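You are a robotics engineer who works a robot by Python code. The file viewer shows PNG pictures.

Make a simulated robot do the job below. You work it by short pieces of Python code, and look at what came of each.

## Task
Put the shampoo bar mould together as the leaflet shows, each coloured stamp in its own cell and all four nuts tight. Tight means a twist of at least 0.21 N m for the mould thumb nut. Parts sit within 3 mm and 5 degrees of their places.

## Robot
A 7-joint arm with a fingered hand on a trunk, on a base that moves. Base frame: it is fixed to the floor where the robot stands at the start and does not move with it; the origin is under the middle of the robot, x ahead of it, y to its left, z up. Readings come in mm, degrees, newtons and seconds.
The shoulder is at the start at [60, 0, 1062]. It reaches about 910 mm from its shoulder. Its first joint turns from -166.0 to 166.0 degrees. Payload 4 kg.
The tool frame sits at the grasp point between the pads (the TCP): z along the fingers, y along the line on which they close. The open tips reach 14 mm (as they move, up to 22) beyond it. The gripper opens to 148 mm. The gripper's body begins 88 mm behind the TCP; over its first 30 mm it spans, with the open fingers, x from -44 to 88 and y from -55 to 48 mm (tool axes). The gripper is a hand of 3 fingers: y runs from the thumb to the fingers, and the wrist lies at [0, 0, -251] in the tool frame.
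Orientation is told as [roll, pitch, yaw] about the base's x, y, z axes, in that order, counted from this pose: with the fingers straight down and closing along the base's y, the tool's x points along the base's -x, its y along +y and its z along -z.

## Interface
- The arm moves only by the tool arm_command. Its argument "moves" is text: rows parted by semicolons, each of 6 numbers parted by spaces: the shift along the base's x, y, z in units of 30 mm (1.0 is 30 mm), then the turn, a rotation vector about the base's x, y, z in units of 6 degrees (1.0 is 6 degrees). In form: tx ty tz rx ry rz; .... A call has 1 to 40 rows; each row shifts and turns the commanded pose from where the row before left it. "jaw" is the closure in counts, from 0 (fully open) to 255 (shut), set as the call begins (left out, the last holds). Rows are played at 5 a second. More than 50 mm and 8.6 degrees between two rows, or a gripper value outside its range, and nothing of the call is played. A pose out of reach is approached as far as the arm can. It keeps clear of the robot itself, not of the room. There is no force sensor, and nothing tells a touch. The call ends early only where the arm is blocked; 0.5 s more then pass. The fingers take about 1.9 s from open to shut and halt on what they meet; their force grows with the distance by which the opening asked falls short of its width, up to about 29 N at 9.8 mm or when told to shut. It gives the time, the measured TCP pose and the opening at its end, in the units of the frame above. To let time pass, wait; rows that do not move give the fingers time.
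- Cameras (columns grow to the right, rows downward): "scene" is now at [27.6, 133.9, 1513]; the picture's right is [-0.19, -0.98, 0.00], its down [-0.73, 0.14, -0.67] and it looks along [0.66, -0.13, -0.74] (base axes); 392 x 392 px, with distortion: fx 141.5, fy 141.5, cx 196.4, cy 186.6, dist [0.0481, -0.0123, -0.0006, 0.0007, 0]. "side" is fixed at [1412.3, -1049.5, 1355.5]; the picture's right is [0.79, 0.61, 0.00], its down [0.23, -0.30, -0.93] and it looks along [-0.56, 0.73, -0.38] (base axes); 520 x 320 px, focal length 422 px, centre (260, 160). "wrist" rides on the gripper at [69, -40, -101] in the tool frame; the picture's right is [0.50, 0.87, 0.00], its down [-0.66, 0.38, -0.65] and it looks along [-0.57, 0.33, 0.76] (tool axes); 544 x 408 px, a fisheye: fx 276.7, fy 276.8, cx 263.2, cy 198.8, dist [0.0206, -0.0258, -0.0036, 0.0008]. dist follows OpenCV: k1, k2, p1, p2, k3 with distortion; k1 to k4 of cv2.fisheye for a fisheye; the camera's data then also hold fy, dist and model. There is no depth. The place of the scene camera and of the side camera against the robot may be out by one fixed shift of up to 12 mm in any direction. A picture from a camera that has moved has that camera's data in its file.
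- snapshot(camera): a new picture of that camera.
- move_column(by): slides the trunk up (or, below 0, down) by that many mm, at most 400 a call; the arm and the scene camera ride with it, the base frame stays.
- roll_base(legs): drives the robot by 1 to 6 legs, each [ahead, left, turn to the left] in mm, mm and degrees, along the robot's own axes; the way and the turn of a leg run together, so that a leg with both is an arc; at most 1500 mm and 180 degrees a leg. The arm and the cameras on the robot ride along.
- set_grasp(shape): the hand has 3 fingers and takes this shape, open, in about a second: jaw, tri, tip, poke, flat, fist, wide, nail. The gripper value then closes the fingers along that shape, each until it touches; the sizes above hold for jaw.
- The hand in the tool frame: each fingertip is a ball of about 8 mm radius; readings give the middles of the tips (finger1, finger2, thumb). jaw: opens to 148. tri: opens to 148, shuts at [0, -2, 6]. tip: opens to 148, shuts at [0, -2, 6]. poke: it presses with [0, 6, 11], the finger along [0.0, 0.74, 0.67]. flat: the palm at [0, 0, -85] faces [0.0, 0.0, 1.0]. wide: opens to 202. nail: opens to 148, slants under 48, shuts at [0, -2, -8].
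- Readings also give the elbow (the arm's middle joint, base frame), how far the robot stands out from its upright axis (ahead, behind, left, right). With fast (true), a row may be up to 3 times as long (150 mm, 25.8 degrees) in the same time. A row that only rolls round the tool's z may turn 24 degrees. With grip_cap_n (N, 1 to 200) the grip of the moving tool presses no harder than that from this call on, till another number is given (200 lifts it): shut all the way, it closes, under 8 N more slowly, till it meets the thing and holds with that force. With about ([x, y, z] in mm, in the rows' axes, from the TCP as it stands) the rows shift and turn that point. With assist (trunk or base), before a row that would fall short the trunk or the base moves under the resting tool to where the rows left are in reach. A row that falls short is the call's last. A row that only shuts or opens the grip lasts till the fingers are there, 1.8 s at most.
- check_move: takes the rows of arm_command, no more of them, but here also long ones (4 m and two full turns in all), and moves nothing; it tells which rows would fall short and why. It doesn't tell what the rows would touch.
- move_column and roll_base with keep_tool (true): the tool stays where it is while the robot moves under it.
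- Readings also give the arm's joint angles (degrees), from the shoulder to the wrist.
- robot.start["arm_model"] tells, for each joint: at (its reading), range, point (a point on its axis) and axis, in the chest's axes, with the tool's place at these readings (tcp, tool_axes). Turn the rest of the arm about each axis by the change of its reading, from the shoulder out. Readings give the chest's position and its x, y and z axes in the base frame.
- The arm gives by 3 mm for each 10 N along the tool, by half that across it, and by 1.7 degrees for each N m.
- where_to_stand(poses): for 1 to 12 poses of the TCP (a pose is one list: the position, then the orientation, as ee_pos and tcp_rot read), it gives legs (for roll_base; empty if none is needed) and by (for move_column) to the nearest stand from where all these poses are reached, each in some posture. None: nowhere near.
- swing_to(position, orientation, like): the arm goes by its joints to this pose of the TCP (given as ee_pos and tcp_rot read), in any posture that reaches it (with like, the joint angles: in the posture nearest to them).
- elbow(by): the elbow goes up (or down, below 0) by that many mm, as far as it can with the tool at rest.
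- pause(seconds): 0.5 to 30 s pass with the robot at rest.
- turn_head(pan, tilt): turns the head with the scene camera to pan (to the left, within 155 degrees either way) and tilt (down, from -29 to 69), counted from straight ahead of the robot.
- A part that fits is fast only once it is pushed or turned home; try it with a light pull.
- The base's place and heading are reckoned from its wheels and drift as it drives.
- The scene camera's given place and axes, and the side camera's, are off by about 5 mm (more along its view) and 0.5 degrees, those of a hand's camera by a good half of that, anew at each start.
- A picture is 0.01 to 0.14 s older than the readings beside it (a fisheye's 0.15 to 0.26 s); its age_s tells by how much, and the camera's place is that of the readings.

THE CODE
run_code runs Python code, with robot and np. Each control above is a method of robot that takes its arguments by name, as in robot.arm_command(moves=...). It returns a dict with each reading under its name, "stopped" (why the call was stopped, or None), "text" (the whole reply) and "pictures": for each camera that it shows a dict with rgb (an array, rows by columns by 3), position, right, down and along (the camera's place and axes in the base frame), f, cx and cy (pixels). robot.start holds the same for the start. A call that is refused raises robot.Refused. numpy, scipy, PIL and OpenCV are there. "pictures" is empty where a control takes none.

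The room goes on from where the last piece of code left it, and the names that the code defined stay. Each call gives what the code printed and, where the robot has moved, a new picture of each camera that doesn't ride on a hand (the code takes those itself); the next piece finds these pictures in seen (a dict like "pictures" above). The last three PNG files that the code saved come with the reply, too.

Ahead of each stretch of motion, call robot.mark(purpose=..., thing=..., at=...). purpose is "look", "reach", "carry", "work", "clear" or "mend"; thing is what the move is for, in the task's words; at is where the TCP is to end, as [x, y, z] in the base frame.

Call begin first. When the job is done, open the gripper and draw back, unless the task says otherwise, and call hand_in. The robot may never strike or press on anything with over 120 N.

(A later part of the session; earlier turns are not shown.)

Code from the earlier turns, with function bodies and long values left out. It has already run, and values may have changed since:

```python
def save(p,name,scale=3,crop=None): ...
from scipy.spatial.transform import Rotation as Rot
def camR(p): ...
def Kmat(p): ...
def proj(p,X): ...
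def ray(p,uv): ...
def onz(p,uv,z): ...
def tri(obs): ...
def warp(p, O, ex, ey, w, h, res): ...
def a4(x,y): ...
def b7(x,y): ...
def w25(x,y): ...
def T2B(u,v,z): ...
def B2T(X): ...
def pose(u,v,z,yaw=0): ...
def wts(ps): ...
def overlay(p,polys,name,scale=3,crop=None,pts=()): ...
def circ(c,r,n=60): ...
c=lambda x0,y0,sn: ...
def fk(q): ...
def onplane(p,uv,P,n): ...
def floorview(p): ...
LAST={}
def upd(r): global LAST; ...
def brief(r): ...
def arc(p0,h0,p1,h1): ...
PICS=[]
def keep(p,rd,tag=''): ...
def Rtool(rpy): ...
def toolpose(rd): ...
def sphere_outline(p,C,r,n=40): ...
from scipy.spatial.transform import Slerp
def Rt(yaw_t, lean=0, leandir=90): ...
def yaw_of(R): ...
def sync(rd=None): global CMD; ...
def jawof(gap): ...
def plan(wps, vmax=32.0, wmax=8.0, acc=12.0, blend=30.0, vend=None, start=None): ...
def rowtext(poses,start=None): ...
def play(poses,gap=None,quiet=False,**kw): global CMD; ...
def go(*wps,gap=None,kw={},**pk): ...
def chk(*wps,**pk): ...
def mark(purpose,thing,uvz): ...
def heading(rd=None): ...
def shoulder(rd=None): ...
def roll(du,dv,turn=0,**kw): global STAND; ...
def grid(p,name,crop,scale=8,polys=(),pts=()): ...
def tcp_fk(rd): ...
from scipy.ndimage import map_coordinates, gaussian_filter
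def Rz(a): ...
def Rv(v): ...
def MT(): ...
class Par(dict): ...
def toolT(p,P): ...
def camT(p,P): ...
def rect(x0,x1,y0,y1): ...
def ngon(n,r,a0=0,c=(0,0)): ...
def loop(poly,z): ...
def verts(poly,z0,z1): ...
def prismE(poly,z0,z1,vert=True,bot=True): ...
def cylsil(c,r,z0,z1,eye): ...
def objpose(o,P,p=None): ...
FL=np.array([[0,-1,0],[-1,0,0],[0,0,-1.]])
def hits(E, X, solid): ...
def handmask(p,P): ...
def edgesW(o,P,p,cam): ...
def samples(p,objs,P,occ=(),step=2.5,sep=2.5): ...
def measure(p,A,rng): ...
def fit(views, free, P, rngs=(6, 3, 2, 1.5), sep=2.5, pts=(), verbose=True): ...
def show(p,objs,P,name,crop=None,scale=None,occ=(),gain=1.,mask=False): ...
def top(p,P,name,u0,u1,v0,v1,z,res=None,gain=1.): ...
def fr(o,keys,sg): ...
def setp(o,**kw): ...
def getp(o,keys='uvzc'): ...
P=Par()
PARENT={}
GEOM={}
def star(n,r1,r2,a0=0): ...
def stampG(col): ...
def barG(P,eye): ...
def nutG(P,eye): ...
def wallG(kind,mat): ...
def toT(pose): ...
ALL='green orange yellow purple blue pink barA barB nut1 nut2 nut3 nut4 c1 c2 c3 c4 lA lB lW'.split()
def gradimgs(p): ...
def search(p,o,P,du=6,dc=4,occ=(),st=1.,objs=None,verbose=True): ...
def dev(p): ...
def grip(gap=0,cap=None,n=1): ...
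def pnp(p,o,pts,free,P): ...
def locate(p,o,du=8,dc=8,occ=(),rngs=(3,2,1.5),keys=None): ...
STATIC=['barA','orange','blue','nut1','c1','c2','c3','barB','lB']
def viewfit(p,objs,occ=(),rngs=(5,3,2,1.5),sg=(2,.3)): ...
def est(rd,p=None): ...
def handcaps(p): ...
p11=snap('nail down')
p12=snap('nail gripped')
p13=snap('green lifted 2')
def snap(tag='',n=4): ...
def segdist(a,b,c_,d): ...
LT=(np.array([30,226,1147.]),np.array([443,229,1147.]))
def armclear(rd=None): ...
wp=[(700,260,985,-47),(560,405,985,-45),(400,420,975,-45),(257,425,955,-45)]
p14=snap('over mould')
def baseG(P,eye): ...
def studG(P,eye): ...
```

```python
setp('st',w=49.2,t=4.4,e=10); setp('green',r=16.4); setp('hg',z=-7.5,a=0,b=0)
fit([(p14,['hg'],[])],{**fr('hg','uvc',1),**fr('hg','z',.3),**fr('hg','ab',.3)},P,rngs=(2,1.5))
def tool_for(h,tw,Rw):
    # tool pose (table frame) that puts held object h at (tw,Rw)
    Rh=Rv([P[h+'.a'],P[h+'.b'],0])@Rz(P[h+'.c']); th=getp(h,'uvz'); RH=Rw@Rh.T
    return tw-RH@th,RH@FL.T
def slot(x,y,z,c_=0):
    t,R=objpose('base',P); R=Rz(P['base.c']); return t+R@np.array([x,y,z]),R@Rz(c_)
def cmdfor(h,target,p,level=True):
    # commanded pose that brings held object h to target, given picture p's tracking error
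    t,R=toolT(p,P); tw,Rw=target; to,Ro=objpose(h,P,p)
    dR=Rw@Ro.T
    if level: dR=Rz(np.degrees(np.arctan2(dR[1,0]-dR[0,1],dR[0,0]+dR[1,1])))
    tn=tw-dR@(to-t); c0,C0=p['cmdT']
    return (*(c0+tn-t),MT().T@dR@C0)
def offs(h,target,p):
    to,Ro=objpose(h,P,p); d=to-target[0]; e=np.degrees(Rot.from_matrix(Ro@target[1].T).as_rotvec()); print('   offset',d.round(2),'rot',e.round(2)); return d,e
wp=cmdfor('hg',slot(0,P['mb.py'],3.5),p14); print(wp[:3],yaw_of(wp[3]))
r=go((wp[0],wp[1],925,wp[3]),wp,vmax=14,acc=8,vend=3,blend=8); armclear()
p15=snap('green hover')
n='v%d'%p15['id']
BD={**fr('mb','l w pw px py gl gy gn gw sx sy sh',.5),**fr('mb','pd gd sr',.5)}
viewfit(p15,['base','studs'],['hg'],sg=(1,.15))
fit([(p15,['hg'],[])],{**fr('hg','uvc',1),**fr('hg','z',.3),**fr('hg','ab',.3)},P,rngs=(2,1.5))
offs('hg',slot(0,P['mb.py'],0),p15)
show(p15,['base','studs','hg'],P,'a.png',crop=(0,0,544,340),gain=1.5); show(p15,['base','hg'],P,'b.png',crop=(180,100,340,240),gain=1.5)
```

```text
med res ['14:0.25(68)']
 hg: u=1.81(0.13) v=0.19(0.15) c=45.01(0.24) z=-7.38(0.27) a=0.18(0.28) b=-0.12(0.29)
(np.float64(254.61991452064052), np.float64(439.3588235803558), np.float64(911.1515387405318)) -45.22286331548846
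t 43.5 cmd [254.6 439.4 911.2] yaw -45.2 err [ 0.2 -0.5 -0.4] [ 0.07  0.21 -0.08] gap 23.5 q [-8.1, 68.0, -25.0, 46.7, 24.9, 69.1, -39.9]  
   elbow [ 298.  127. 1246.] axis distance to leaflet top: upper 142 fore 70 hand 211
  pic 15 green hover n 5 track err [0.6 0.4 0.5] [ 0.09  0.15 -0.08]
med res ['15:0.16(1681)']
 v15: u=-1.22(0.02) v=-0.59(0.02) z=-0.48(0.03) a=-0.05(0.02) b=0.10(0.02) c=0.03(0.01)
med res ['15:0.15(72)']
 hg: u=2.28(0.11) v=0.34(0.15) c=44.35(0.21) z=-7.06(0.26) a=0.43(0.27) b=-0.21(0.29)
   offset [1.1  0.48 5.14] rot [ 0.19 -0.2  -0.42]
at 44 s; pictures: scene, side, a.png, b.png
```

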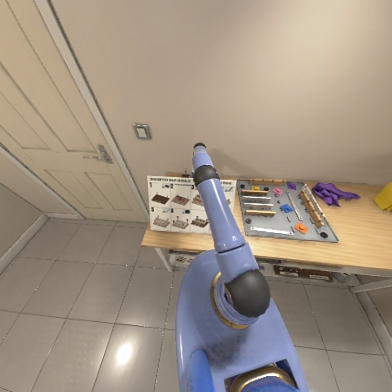

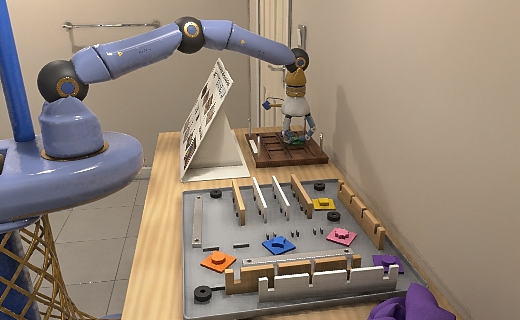

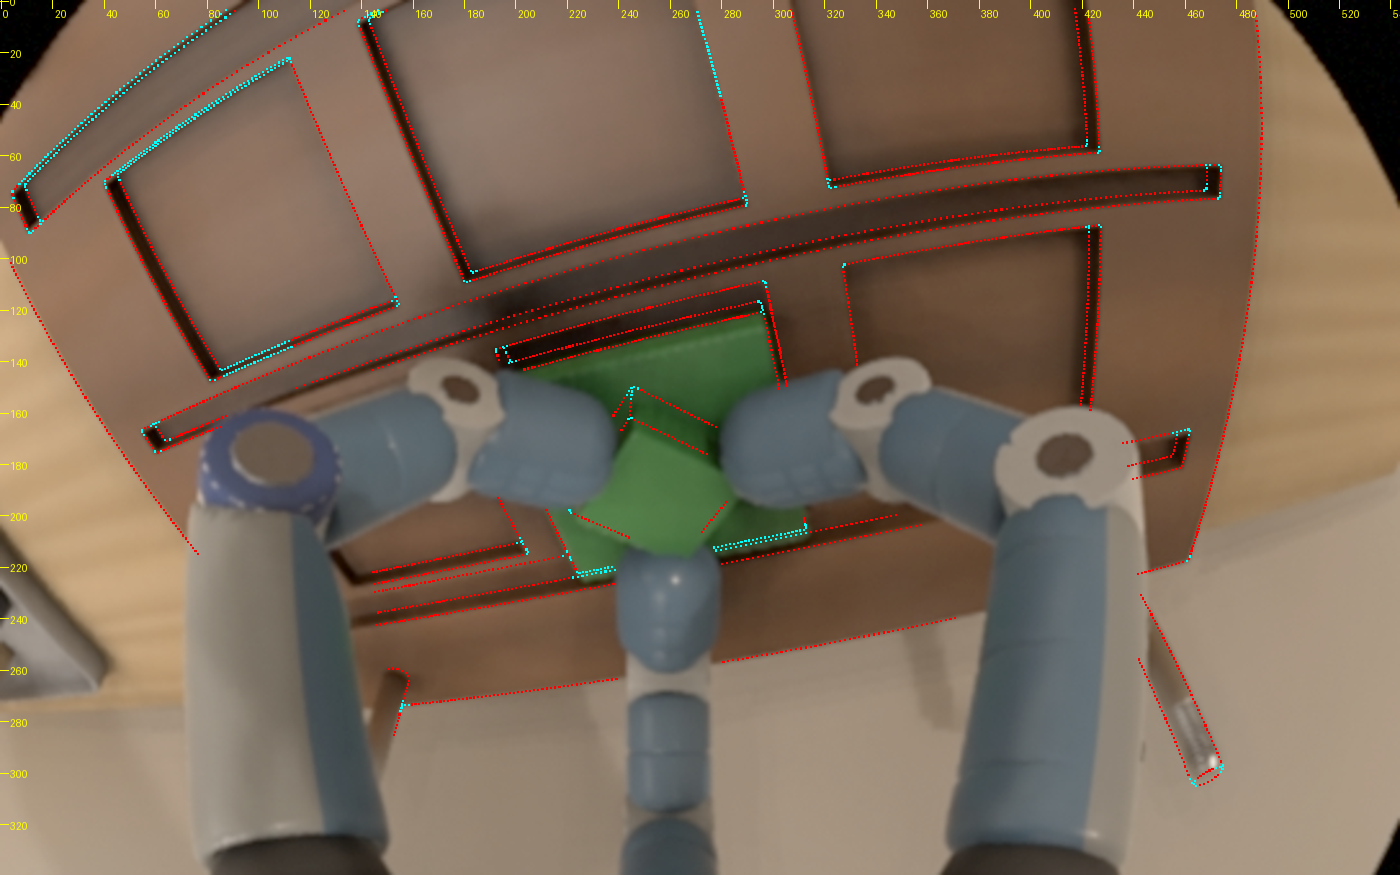

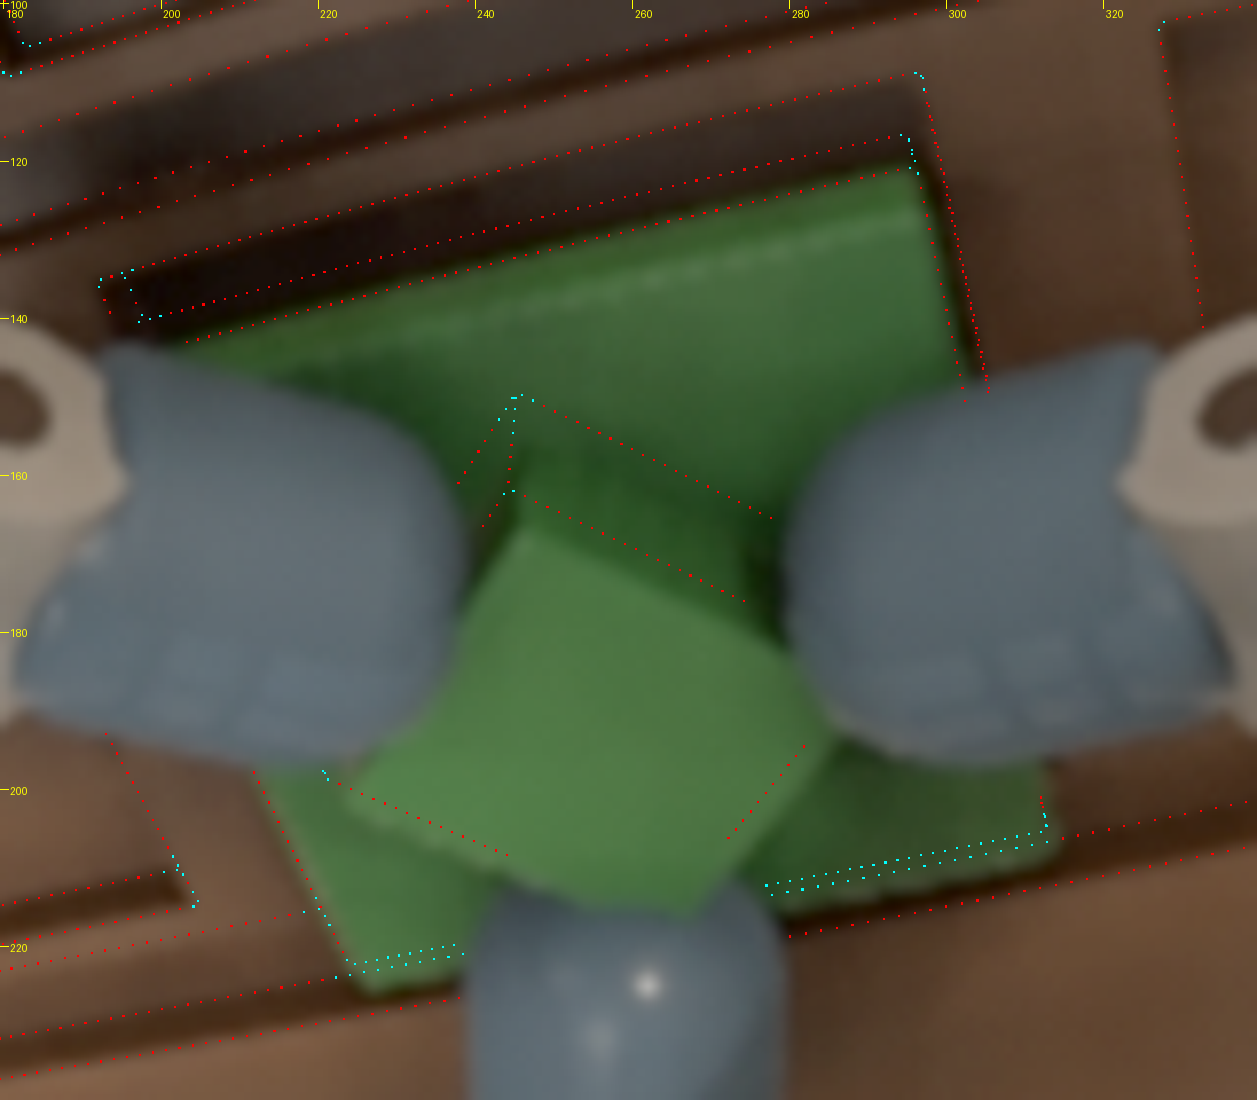

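```python
setp('hg',z=-7.4,a=0,b=0,c=44.5); search(p15,'hg',P,4,1,st=.5)
fit([(p13,['hg'],[]),(p14,['hg'],[]),(p15,['hg'],[])],{**fr('hg','uvc',1),**fr('hg','z',.5),**fr('hg','ab',1),**fr('st','te',.3),'green.r':.3},P,rngs=(2,1.5,1.2))
fit([(p14,['base','studs'],['hg']),(p15,['base','studs'],['hg'])],{**fr('base','uvzc',3),**fr('base','ab',.3),**BD,**fr('v15','uvz',.5),**fr('v15','abc',.1)},P,rngs=(2,1.5,1.2))
offs('hg',slot(0,P['mb.py'],0),p15)
show(p15,['base','hg'],P,'b.png',crop=(180,100,340,240),gain=1.5)
```

```text
search hg 0.56 [0.  2.5] -0.25
med res ['13:0.34(140)', '14:0.18(129)', '15:0.12(134)']
 hg: u=0.82(0.09) v=1.83(0.15) c=44.40(0.11) z=-7.16(0.27) a=0.27(0.24) b=-0.75(0.19)
 st: t=4.76(0.12) e=9.84(0.13)
 green: r=16.30(0.06)
med res ['14:0.14(1325)', '15:0.12(1677)']
 base: u=254.37(0.04) v=404.88(0.07) z=899.07(0.18) c=-0.49(0.02) a=-0.06(0.04) b=0.27(0.03)
 mb: l=262.54(0.30) w=217.77(0.27) pw=50.70(0.06) px=64.45(0.08) py=32.34(0.04) gl=239.13(0.30) gy=66.31(0.08) gn=7.16(0.03) gw=11.66(0.07) sx=98.71(0.15) sy=94.47(0.14) sh=67.72(0.21) pd=4.76(0.06) gd=4.71(0.07) sr=3.86(0.04)
 v15: u=-1.26(0.04) v=-0.59(0.03) z=-0.47(0.07) a=-0.07(0.04) b=0.09(0.03) c=0.04(0.02)
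   offset [1.13 2.67 4.98] rot [-0.32 -0.47 -0.38]
at 44 s; pictures: b.png
```

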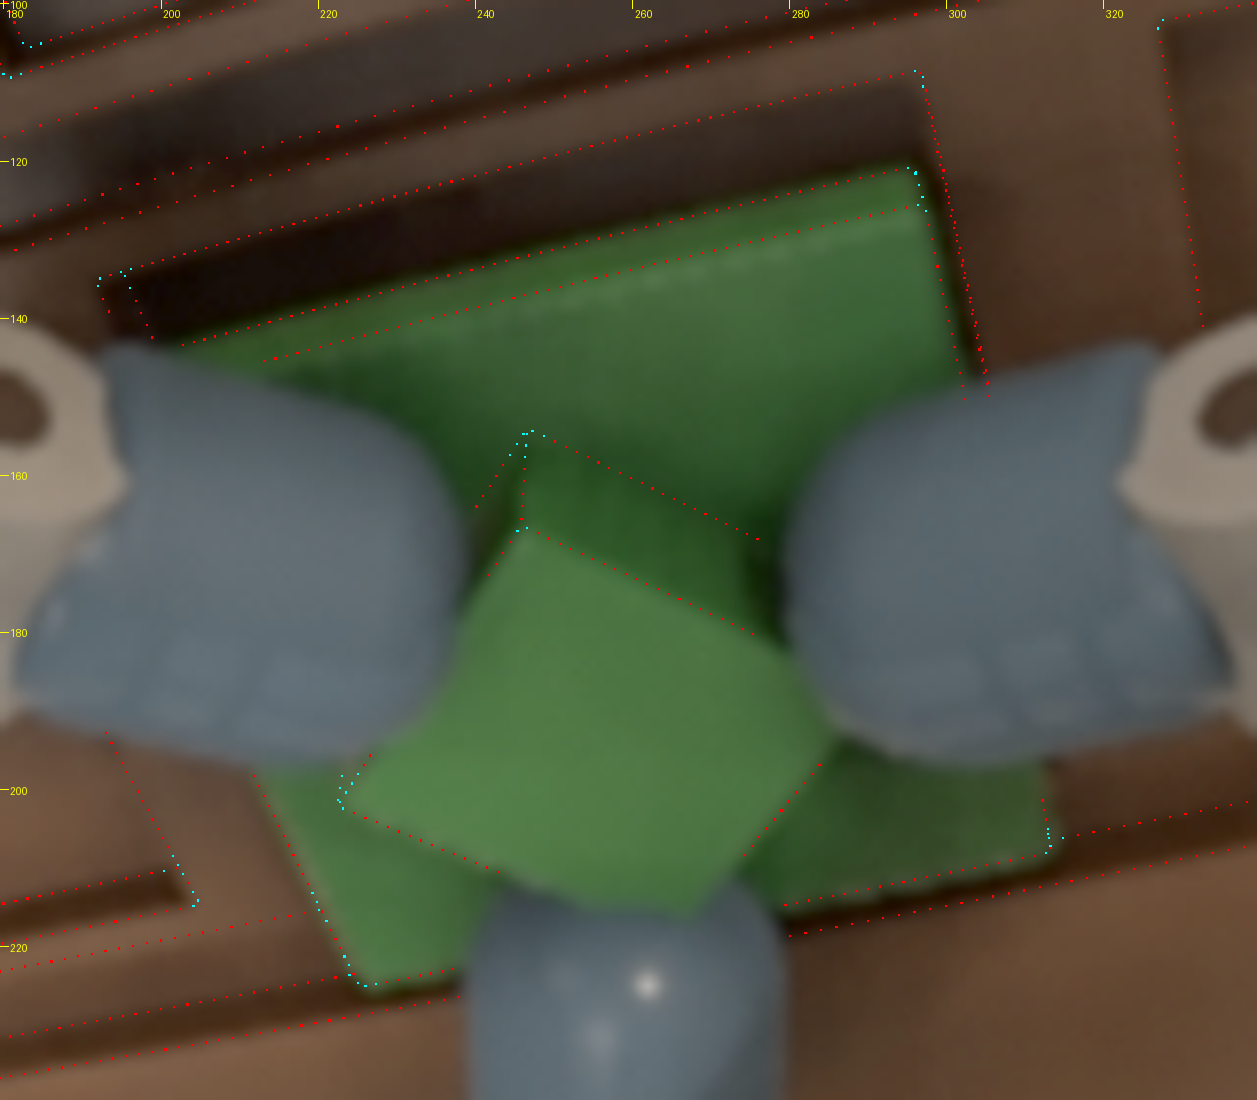

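```python
def nudge(wp,n=2,hold=0,**kw):
    p0,Ra=CMD; p1=T2B(*wp[:3]); sl=Slerp([0,1],Rot.from_matrix([Ra,wp[3] if isinstance(wp[3],np.ndarray) else Rt(wp[3])]))
    ps=[(p0+(p1-p0)*(i+1)/n,sl([(i+1)/n]).as_matrix()[0]) for i in range(n)]
    return play(ps+[ps[-1]]*hold,**kw)
def cur(): return (*B2T(CMD[0]),CMD[1])
def rel(du=0,dv=0,dz=0,dc=0):
    a=B2T(CMD[0])+[du,dv,dz]; return (*a,Rz(dc)@CMD[1])
r=nudge(cmdfor('hg',slot(0,P['mb.py'],2.),p15),2)
p16=snap('green hover 2')
viewfit(p16,['base','studs'],['hg'],sg=(1,.15),rngs=(3,2,1.5))
offs('hg',slot(0,P['mb.py'],0),p16)
show(p16,['base','hg'],P,'b.png',crop=(180,100,340,240),gain=1.5)
```

```text
t 44.3 cmd [253.5 436.7 908.2] yaw -44.8 err [ 0.4  0.9 -0.4] [0.14 0.14 0.04] gap 23.5 q [-8.4, 67.8, -24.8, 47.8, 24.9, 68.2, -40.4]  
  pic 16 green hover 2 n 5 track err [0.6 1.1 0. ] [0.15 0.17 0.05]
med res ['16:0.11(1679)']
 v16: u=-0.99(0.02) v=0.12(0.02) z=0.09(0.03) a=-0.08(0.02) b=0.10(0.02) c=-0.34(0.01)
   offset [0.3  1.36 2.06] rot [-0.26 -0.45 -0.24]
at 44 s; pictures: scene, side, b.png
```

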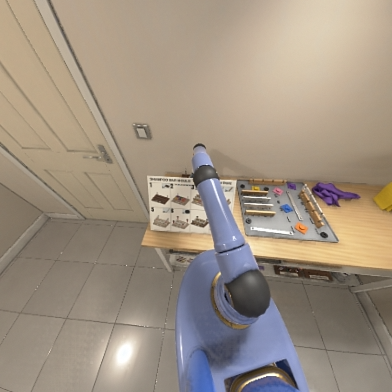

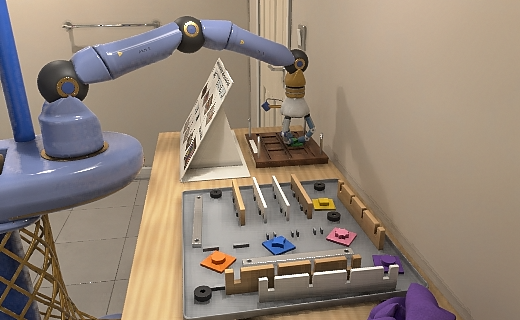

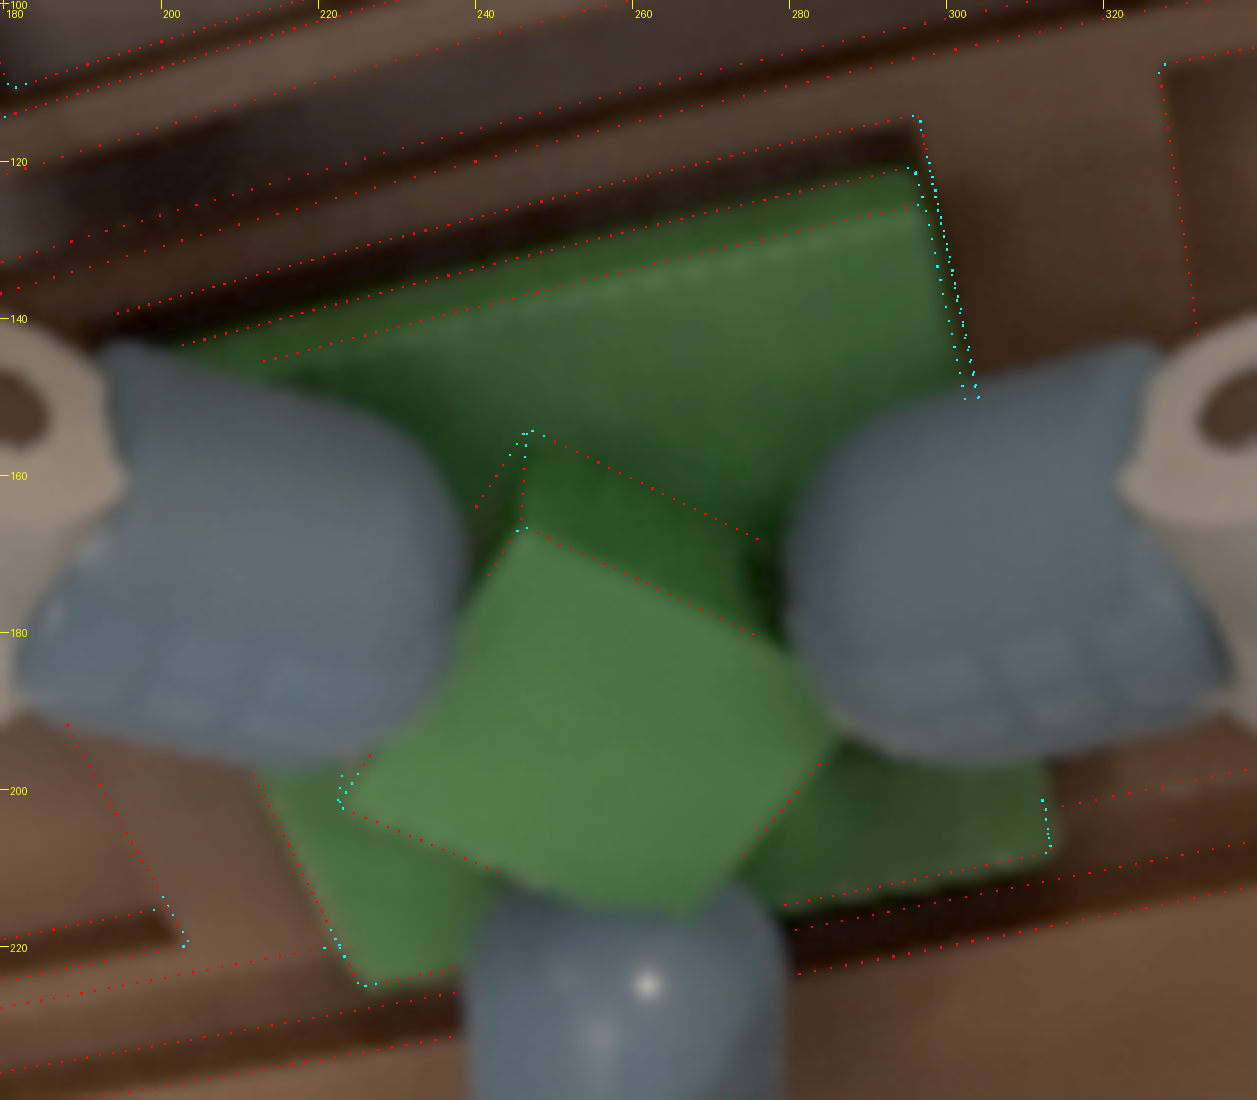

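```python
a=cmdfor('hg',slot(0,P['mb.py'],1.),p16); 
def seq(*wps,**kw): return play([(T2B(*w[:3]),w[3] if isinstance(w[3],np.ndarray) else Rt(w[3])) for w in wps],**kw)
def dz(w,d,du=0,dv=0): return (w[0]+du,w[1]+dv,w[2]+d,w[3])
r=seq(a,dz(a,-1.5),dz(a,-3),dz(a,-4.5),dz(a,-5.5)); print(r['fingertips'])
p17=snap('green in')
viewfit(p17,['base','studs'],['hg'],sg=(1,.15),rngs=(3,2,1.5))
fit([(p17,['hg'],['base'])],{**fr('hg','uvc',1),**fr('hg','z',.5),**fr('hg','ab',1)},P,rngs=(3,2,1.5))
offs('hg',slot(0,P['mb.py'],0),p17)
show(p17,['base','hg'],P,'b.png',crop=(180,100,340,240),gain=1.5)
```

```text
t 45.3 cmd [253.2 435.3 901.6] yaw -44.6 err [0.1 0.4 1.9] [ 0.14  0.14 -0.2 ] gap 23.6 q [-8.5, 68.0, -24.6, 48.4, 24.9, 67.5, -40.5]  
[[16.1, 9.9, -9.2], [-17.4, 9.8, -7.8], [0.3, -20.2, -8.2]]
  pic 17 green in n 5 track err [0.1 0.5 1.5] [ 0.06  0.22 -0.19]
med res ['17:0.12(1651)']
 v17: u=-0.53(0.02) v=-0.27(0.02) z=0.38(0.02) a=0.03(0.02) b=0.06(0.02) c=0.01(0.01)
med res ['17:0.10(96)']
 hg: u=0.16(0.12) v=2.24(0.25) c=44.09(0.20) z=-7.35(0.29) a=0.10(0.28) b=0.30(0.28)
   offset [-0.27 -0.22 -2.89] rot [ 0.37  0.41 -0.2 ]
at 45 s; pictures: scene, side, b.png
```

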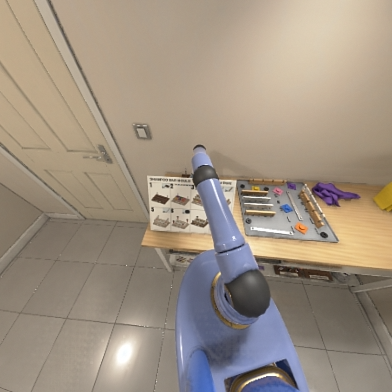

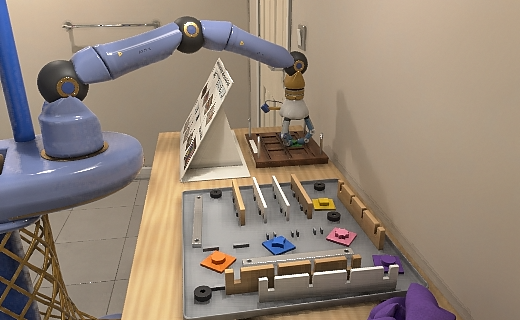

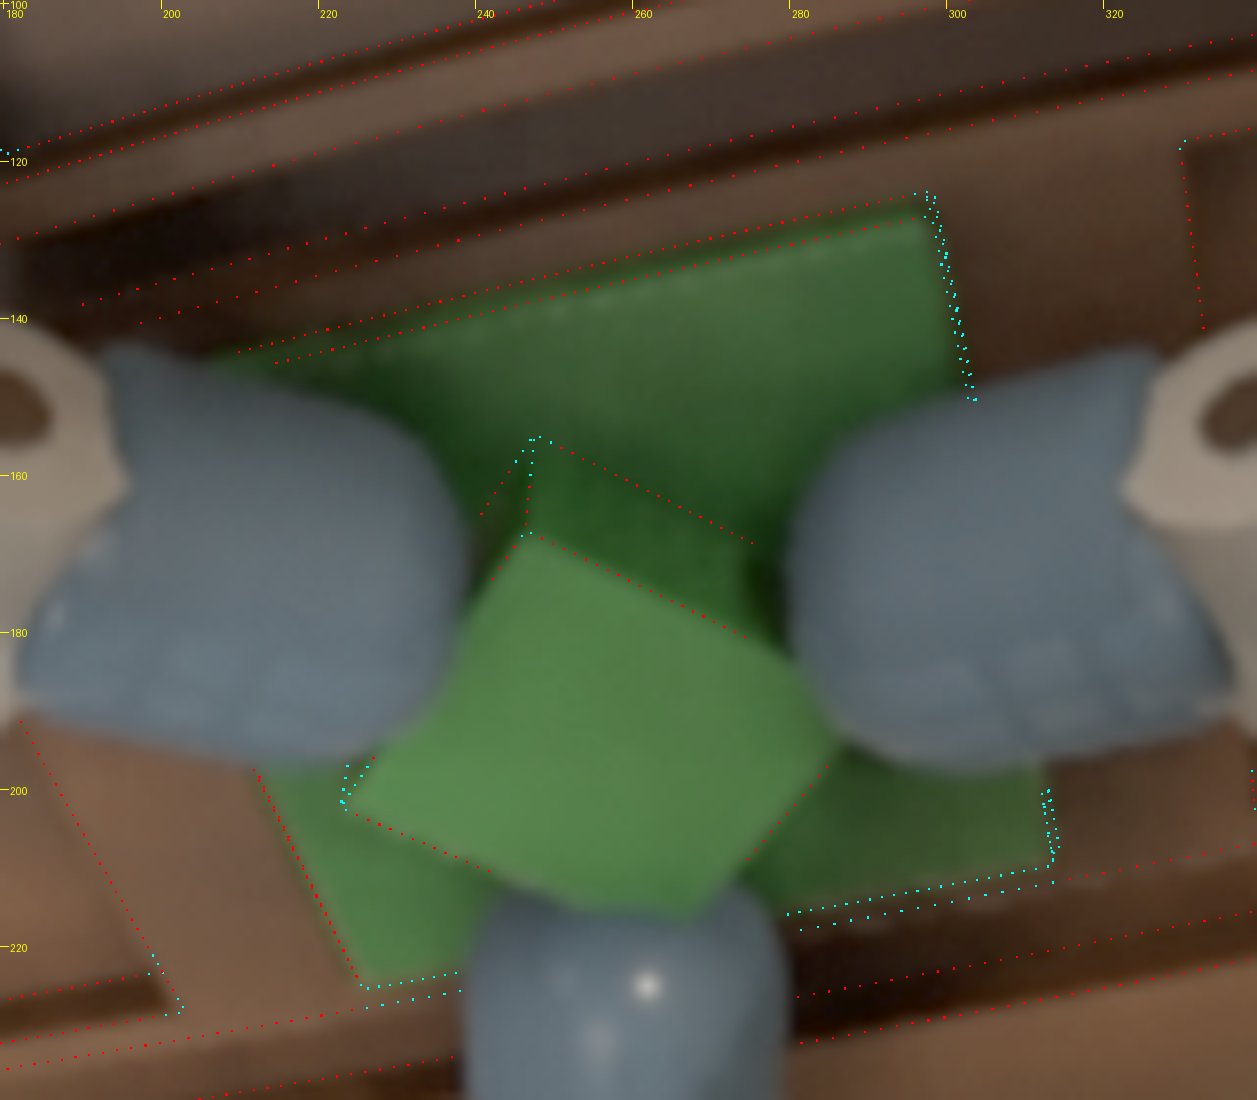

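```python
PARENT['green']='base'; setp('green',u=0,v=P['mb.py'],z=-3,c=0); setp('mb',pd=3.6)
INM=['green']; TRAY=[o for o in ALL if o!='green']
mark('clear','green stamp',(253,435,945))
r=grip(36)
ou,ov,_,oc=getp('orange'); oy=-45+oc-90
a=cur()
r=go(dz(a,22),acc=8,vend=20)
p18=snap('green placed')
mark('reach','orange stamp',(ou,ov,889.3))
r=go((a[0]+30,a[1]-5,975,-47),(560,400,975,-62),(ou-25,ov+25,965,oy),(ou,ov,925,oy),blend=55,vend=6)
p19=snap('orange hover')
viewfit(p19,['barA','barB','blue','lB','nut4','c1'],TRAY); locate(p19,'orange',4,4)
show(p19,TRAY,P,'a.png',crop=(0,0,544,340)); show(p18,['base','green'],P,'b.png',crop=(170,70,350,240),gain=1.5)
```

```text
t 46.8 cmd [253.2 435.3 901.6] yaw -44.6 err [-0.4 -1.1  0.9] [ 0.14  0.14 -0.2 ] gap 37.0 q [-8.7, 67.7, -24.6, 49.0, 24.9, 67.1, -40.6]  
   tips [[21.8, 12.1, -7.9], [-23.5, 12.7, -8.5], [-0.3, -26.6, -7.8]]
t 47.8 cmd [253.2 435.3 923.6] yaw -44.6 err [ 2.4 -0.6  1.5] [ 0.21  0.21 -0.2 ] gap 36.9 q [-8.6, 65.7, -24.8, 48.8, 24.3, 69.2, -40.4]  
  pic 18 green placed n 5 track err [ 1.5 -0.1  2.1] [ 0.19  0.24 -0.2 ]
t 53.4 cmd [822.8 157.7 925. ] yaw -85.9 err [-0.6 -3.7  0.3] [ 0.09  0.11 -0.07] gap 36.9 q [43.8, 49.6, -35.1, 88.2, 33.5, 53.1, -77.9]  
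  pic 19 orange hover n 5 track err [-0.1 -2.4  0.7] [ 0.14  0.14 -0.09]
med res ['19:0.27(464)']
 v19: u=-0.87(0.07) v=1.35(0.06) z=0.14(0.09) a=-0.06(0.05) b=0.19(0.05) c=0.11(0.03)
search orange 0.55 [0. 0.] 0.0
med res ['19:0.32(144)']
 orange: u=822.78(0.06) v=157.62(0.06) c=49.04(0.23)
at 53 s; pictures: scene, side, a.png, b.png
```

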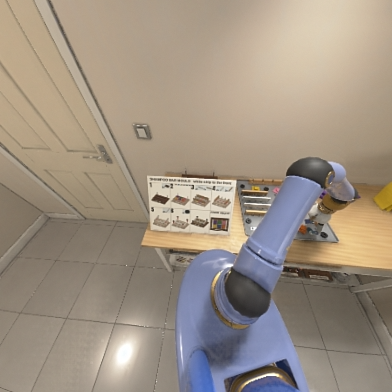

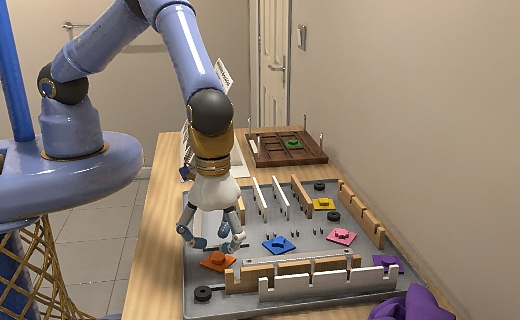

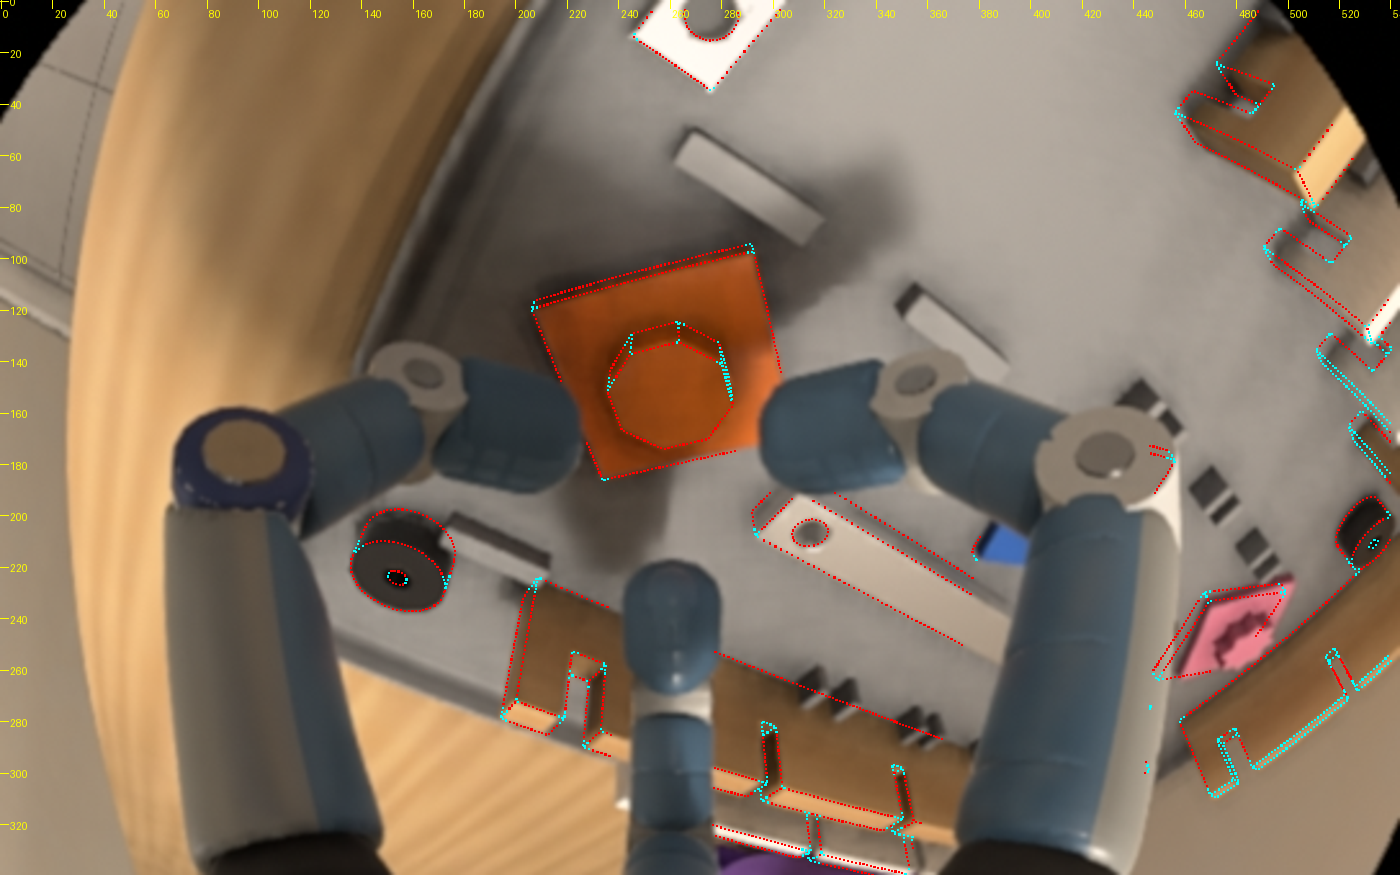

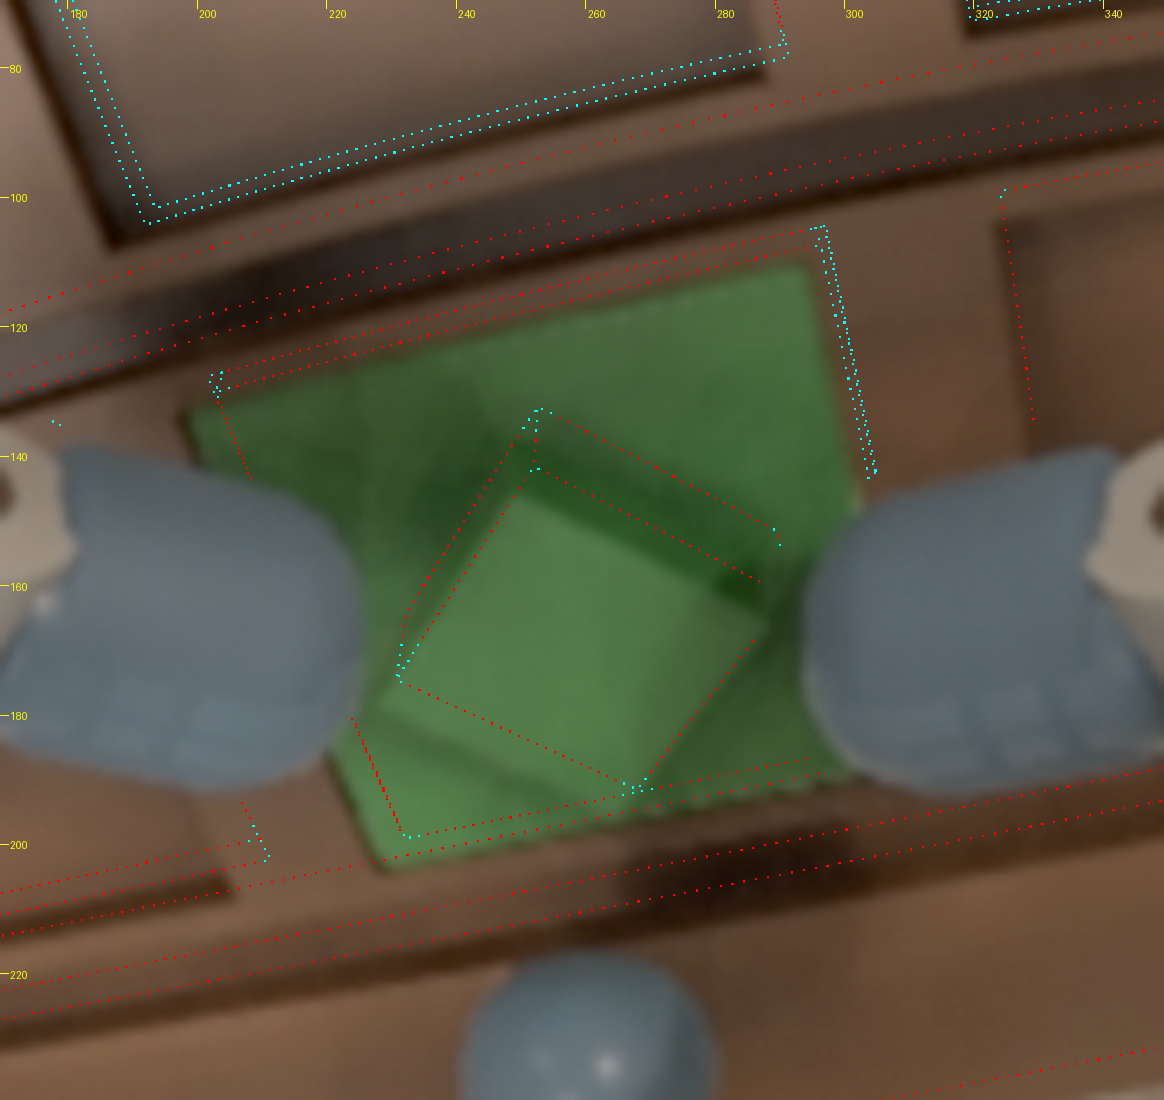

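```python
def go(*wps,gap=None,kw={},hold=0,**pk):
    ps=plan([(T2B(*w[:3]),w[3] if isinstance(w[3],np.ndarray) else Rt(w[3])) for w in wps],**pk)
    return play(ps+[ps[-1]]*hold,gap,**kw)
def tohand(o,h,p):
    PARENT[h]='tool'; GEOM[h]=GEOM[o]; t,R=toolT(p,P); RH=R@FL; to,Ro=objpose(o,P,p); d=RH.T@(to-t); Rr=RH.T@Ro
    setp(h,u=d[0],v=d[1],z=d[2],a=0,b=0,c=np.degrees(np.arctan2(Rr[1,0],Rr[0,0])))
def inhand(h,views,zs=.3,tilt=.7,du=3,dc=3,occ=()):
    if du: search(views[-1],h,P,du,dc,st=.5)
    fit([(q,[h],occ) for q in views],{**fr(h,'uvc',2),**fr(h,'z',zs),**fr(h,'ab',tilt)},P,rngs=(2,1.5,1.2))
def stamp_down(col,yaw,z=889.3):
    u,v=getp(col,'uv'); go((u,v-.3,905,yaw),(u,v-.3,z,yaw),vmax=14,acc=8,vend=3.5,blend=8)
    p=snap(col+' down',n=1); Q=Par(P); search(p,col,Q,10,4,st=1.); d=np.array([Q[col+'.u']-u,Q[col+'.v']-v])
    return p,np.linalg.norm(d)
p20,d=stamp_down('orange',oy)
if d<3:
    r=grip(0,5,n=2); p21=snap('orange gripped'); viewfit(p21,['barA','barB','lB','nut4','c1'],TRAY,rngs=(3,2,1.5),sg=(1,.15)); locate(p21,'orange',3,3); tohand('orange','ho',p21); print(getp('ho'))
    show(p21,['orange'],P,'a.png',gain=1.4)
```

```text
t 54.7 cmd [822.8 157.3 889.3] yaw -85.9 err [0.1 0.5 0. ] [ 0.09  0.11 -0.07] gap 36.9 q [44.0, 53.7, -34.4, 88.1, 36.8, 49.9, -79.8]  
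  pic 20 orange down n 2 track err [0.2 0.2 0.5] [ 0.14  0.13 -0.09]
search orange 0.54 [2. 0.] 0.0
t 55.6 cmd [822.8 157.3 889.3] yaw -85.9 err [0.4 0.4 1.1] [ 0.09  0.11 -0.07] gap 24.0 q [44.0, 53.6, -34.5, 88.1, 36.7, 50.0, -79.7]  
   tips [[17.1, 10.1, -8.1], [-16.8, 10.1, -8.0], [-0.4, -19.8, -8.2]]
  pic 21 orange gripped n 5 track err [0.4 0.  1.4] [ 0.13  0.11 -0.12]
med res ['21:0.51(201)']
 v21: u=-0.54(0.19) v=0.66(0.06) z=-0.61(0.18) a=-0.32(0.08) b=-0.13(0.10) c=0.30(0.05)
search orange 0.51 [2. 1.] 0.0
med res ['21:0.37(141)']
 orange: u=824.43(0.06) v=158.80(0.06) c=49.20(0.17)
[ -0.68   1.82  -6.96 134.95]
at 56 s; pictures: scene, side, a.png
```

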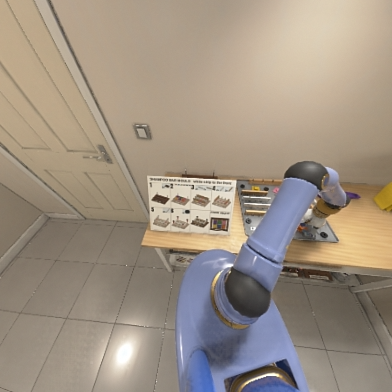

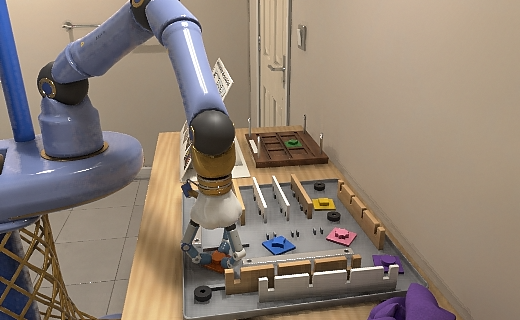

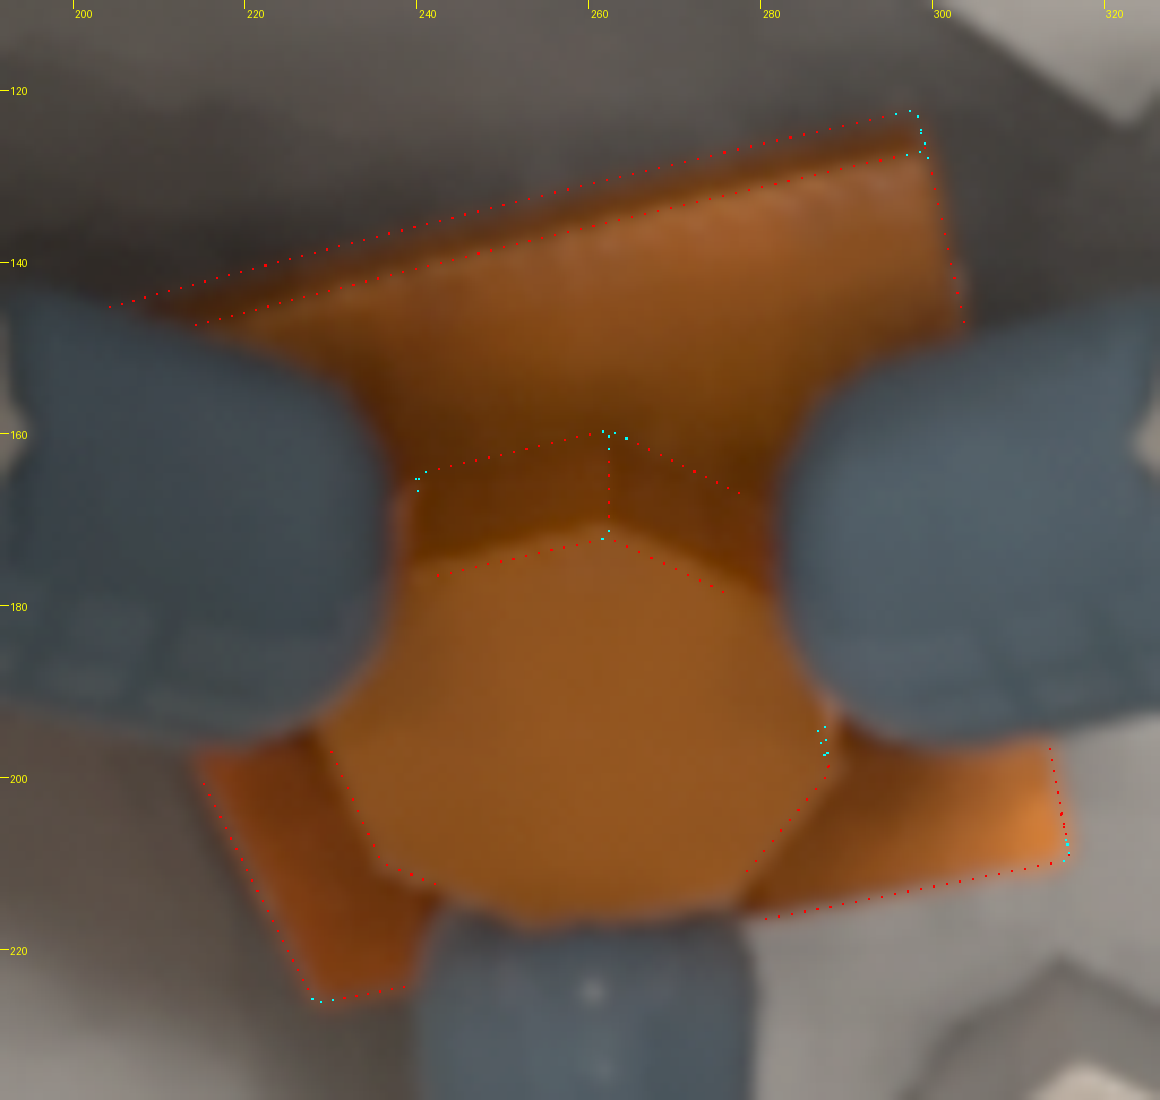

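```python
TRAY.remove('orange'); setp('orange',r=14.2); P['ho.c']-=90
CELL={'yellow':(-1,-1),'blue':(0,-1),'orange':(1,-1),'purple':(-1,1),'green':(0,1),'pink':(1,1)}
def cell(col,z): return slot(CELL[col][0]*P['mb.px'],CELL[col][1]*P['mb.py'],z)
def aim(h,target):
    t,R=tool_for(h,*target); return (*t,Rt(yaw_of(MT().T@R)))
tg=aim('ho',cell('orange',5.)); print(tg[:3],yaw_of(tg[3]))
mark('carry','orange stamp',dz(tg,-9)[:3])
a=cur()
ps=plan([(T2B(*w[:3]),w[3] if isinstance(w[3],np.ndarray) else Rt(w[3])) for w in [dz(a,60),(760,230,985,-75),(560,385,990,-58),dz(tg,75),tg]],blend=45,acc=7,vend=4.5)
r=play(ps+[ps[-1]]); armclear(); print(r['fingertips'])
def atmould(tag,h,target,occ=(),du=2,zs=.3,tilt=.7,img=True,crop=None,extra=(),sg=(1,.15)):
    p=snap(tag); viewfit(p,['base','studs']+list(extra),[h]+INM,sg=sg,rngs=(4,2.5,1.5,1.2))
    inhand(h,[p],zs=zs,tilt=tilt,du=du,dc=1.5,occ=['base']+INM); d,e=offs(h,target,p)
    if img: show(p,['base','studs',h]+INM,P,'a.png',crop=(0,0,544,340),gain=1.5); show(p,[h],P,'b.png',occ=['base']+INM,crop=crop,gain=1.5)
    return p,d,e
p22,d,e=atmould('orange hover','ho',cell('orange',0))
```

```text
(np.float64(317.7190113521035), np.float64(370.22766770346186), np.float64(911.0308283186572)) -45.44389260671636
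t 61.8 cmd [317.7 370.2 911. ] yaw -45.4 err [ 0.5 -1.2  0.7] [ 0.07  0.35 -0.06] gap 23.9 q [-9.5, 52.5, -24.8, 79.9, 25.0, 53.0, -50.4]  
   elbow [ 306.   90. 1331.] axis distance to leaflet top: upper 230 fore 86 hand 140
[[16.7, 8.1, -8.6], [-16.7, 9.2, -9.7], [0.6, -21.1, -7.9]]
  pic 22 orange hover n 5 track err [ 0.3 -1.1  0.2] [ 0.05  0.33 -0.06]
med res ['22:0.29(1249)']
 v22: u=-0.37(0.05) v=-0.50(0.03) z=0.23(0.05) a=-0.08(0.03) b=-0.02(0.02) c=-0.00(0.02)
search ho 0.58 [ 1.  -0.5] 0.0
med res ['22:0.19(112)']
 ho: u=0.35(0.10) v=1.94(0.14) c=44.70(0.21) z=-6.44(0.21) a=0.16(0.30) b=1.17(0.29)
   offset [ 0.72 -2.29  5.92] rot [ 0.92  1.01 -0.31]
at 62 s; pictures: scene, side, a.png, b.png
```

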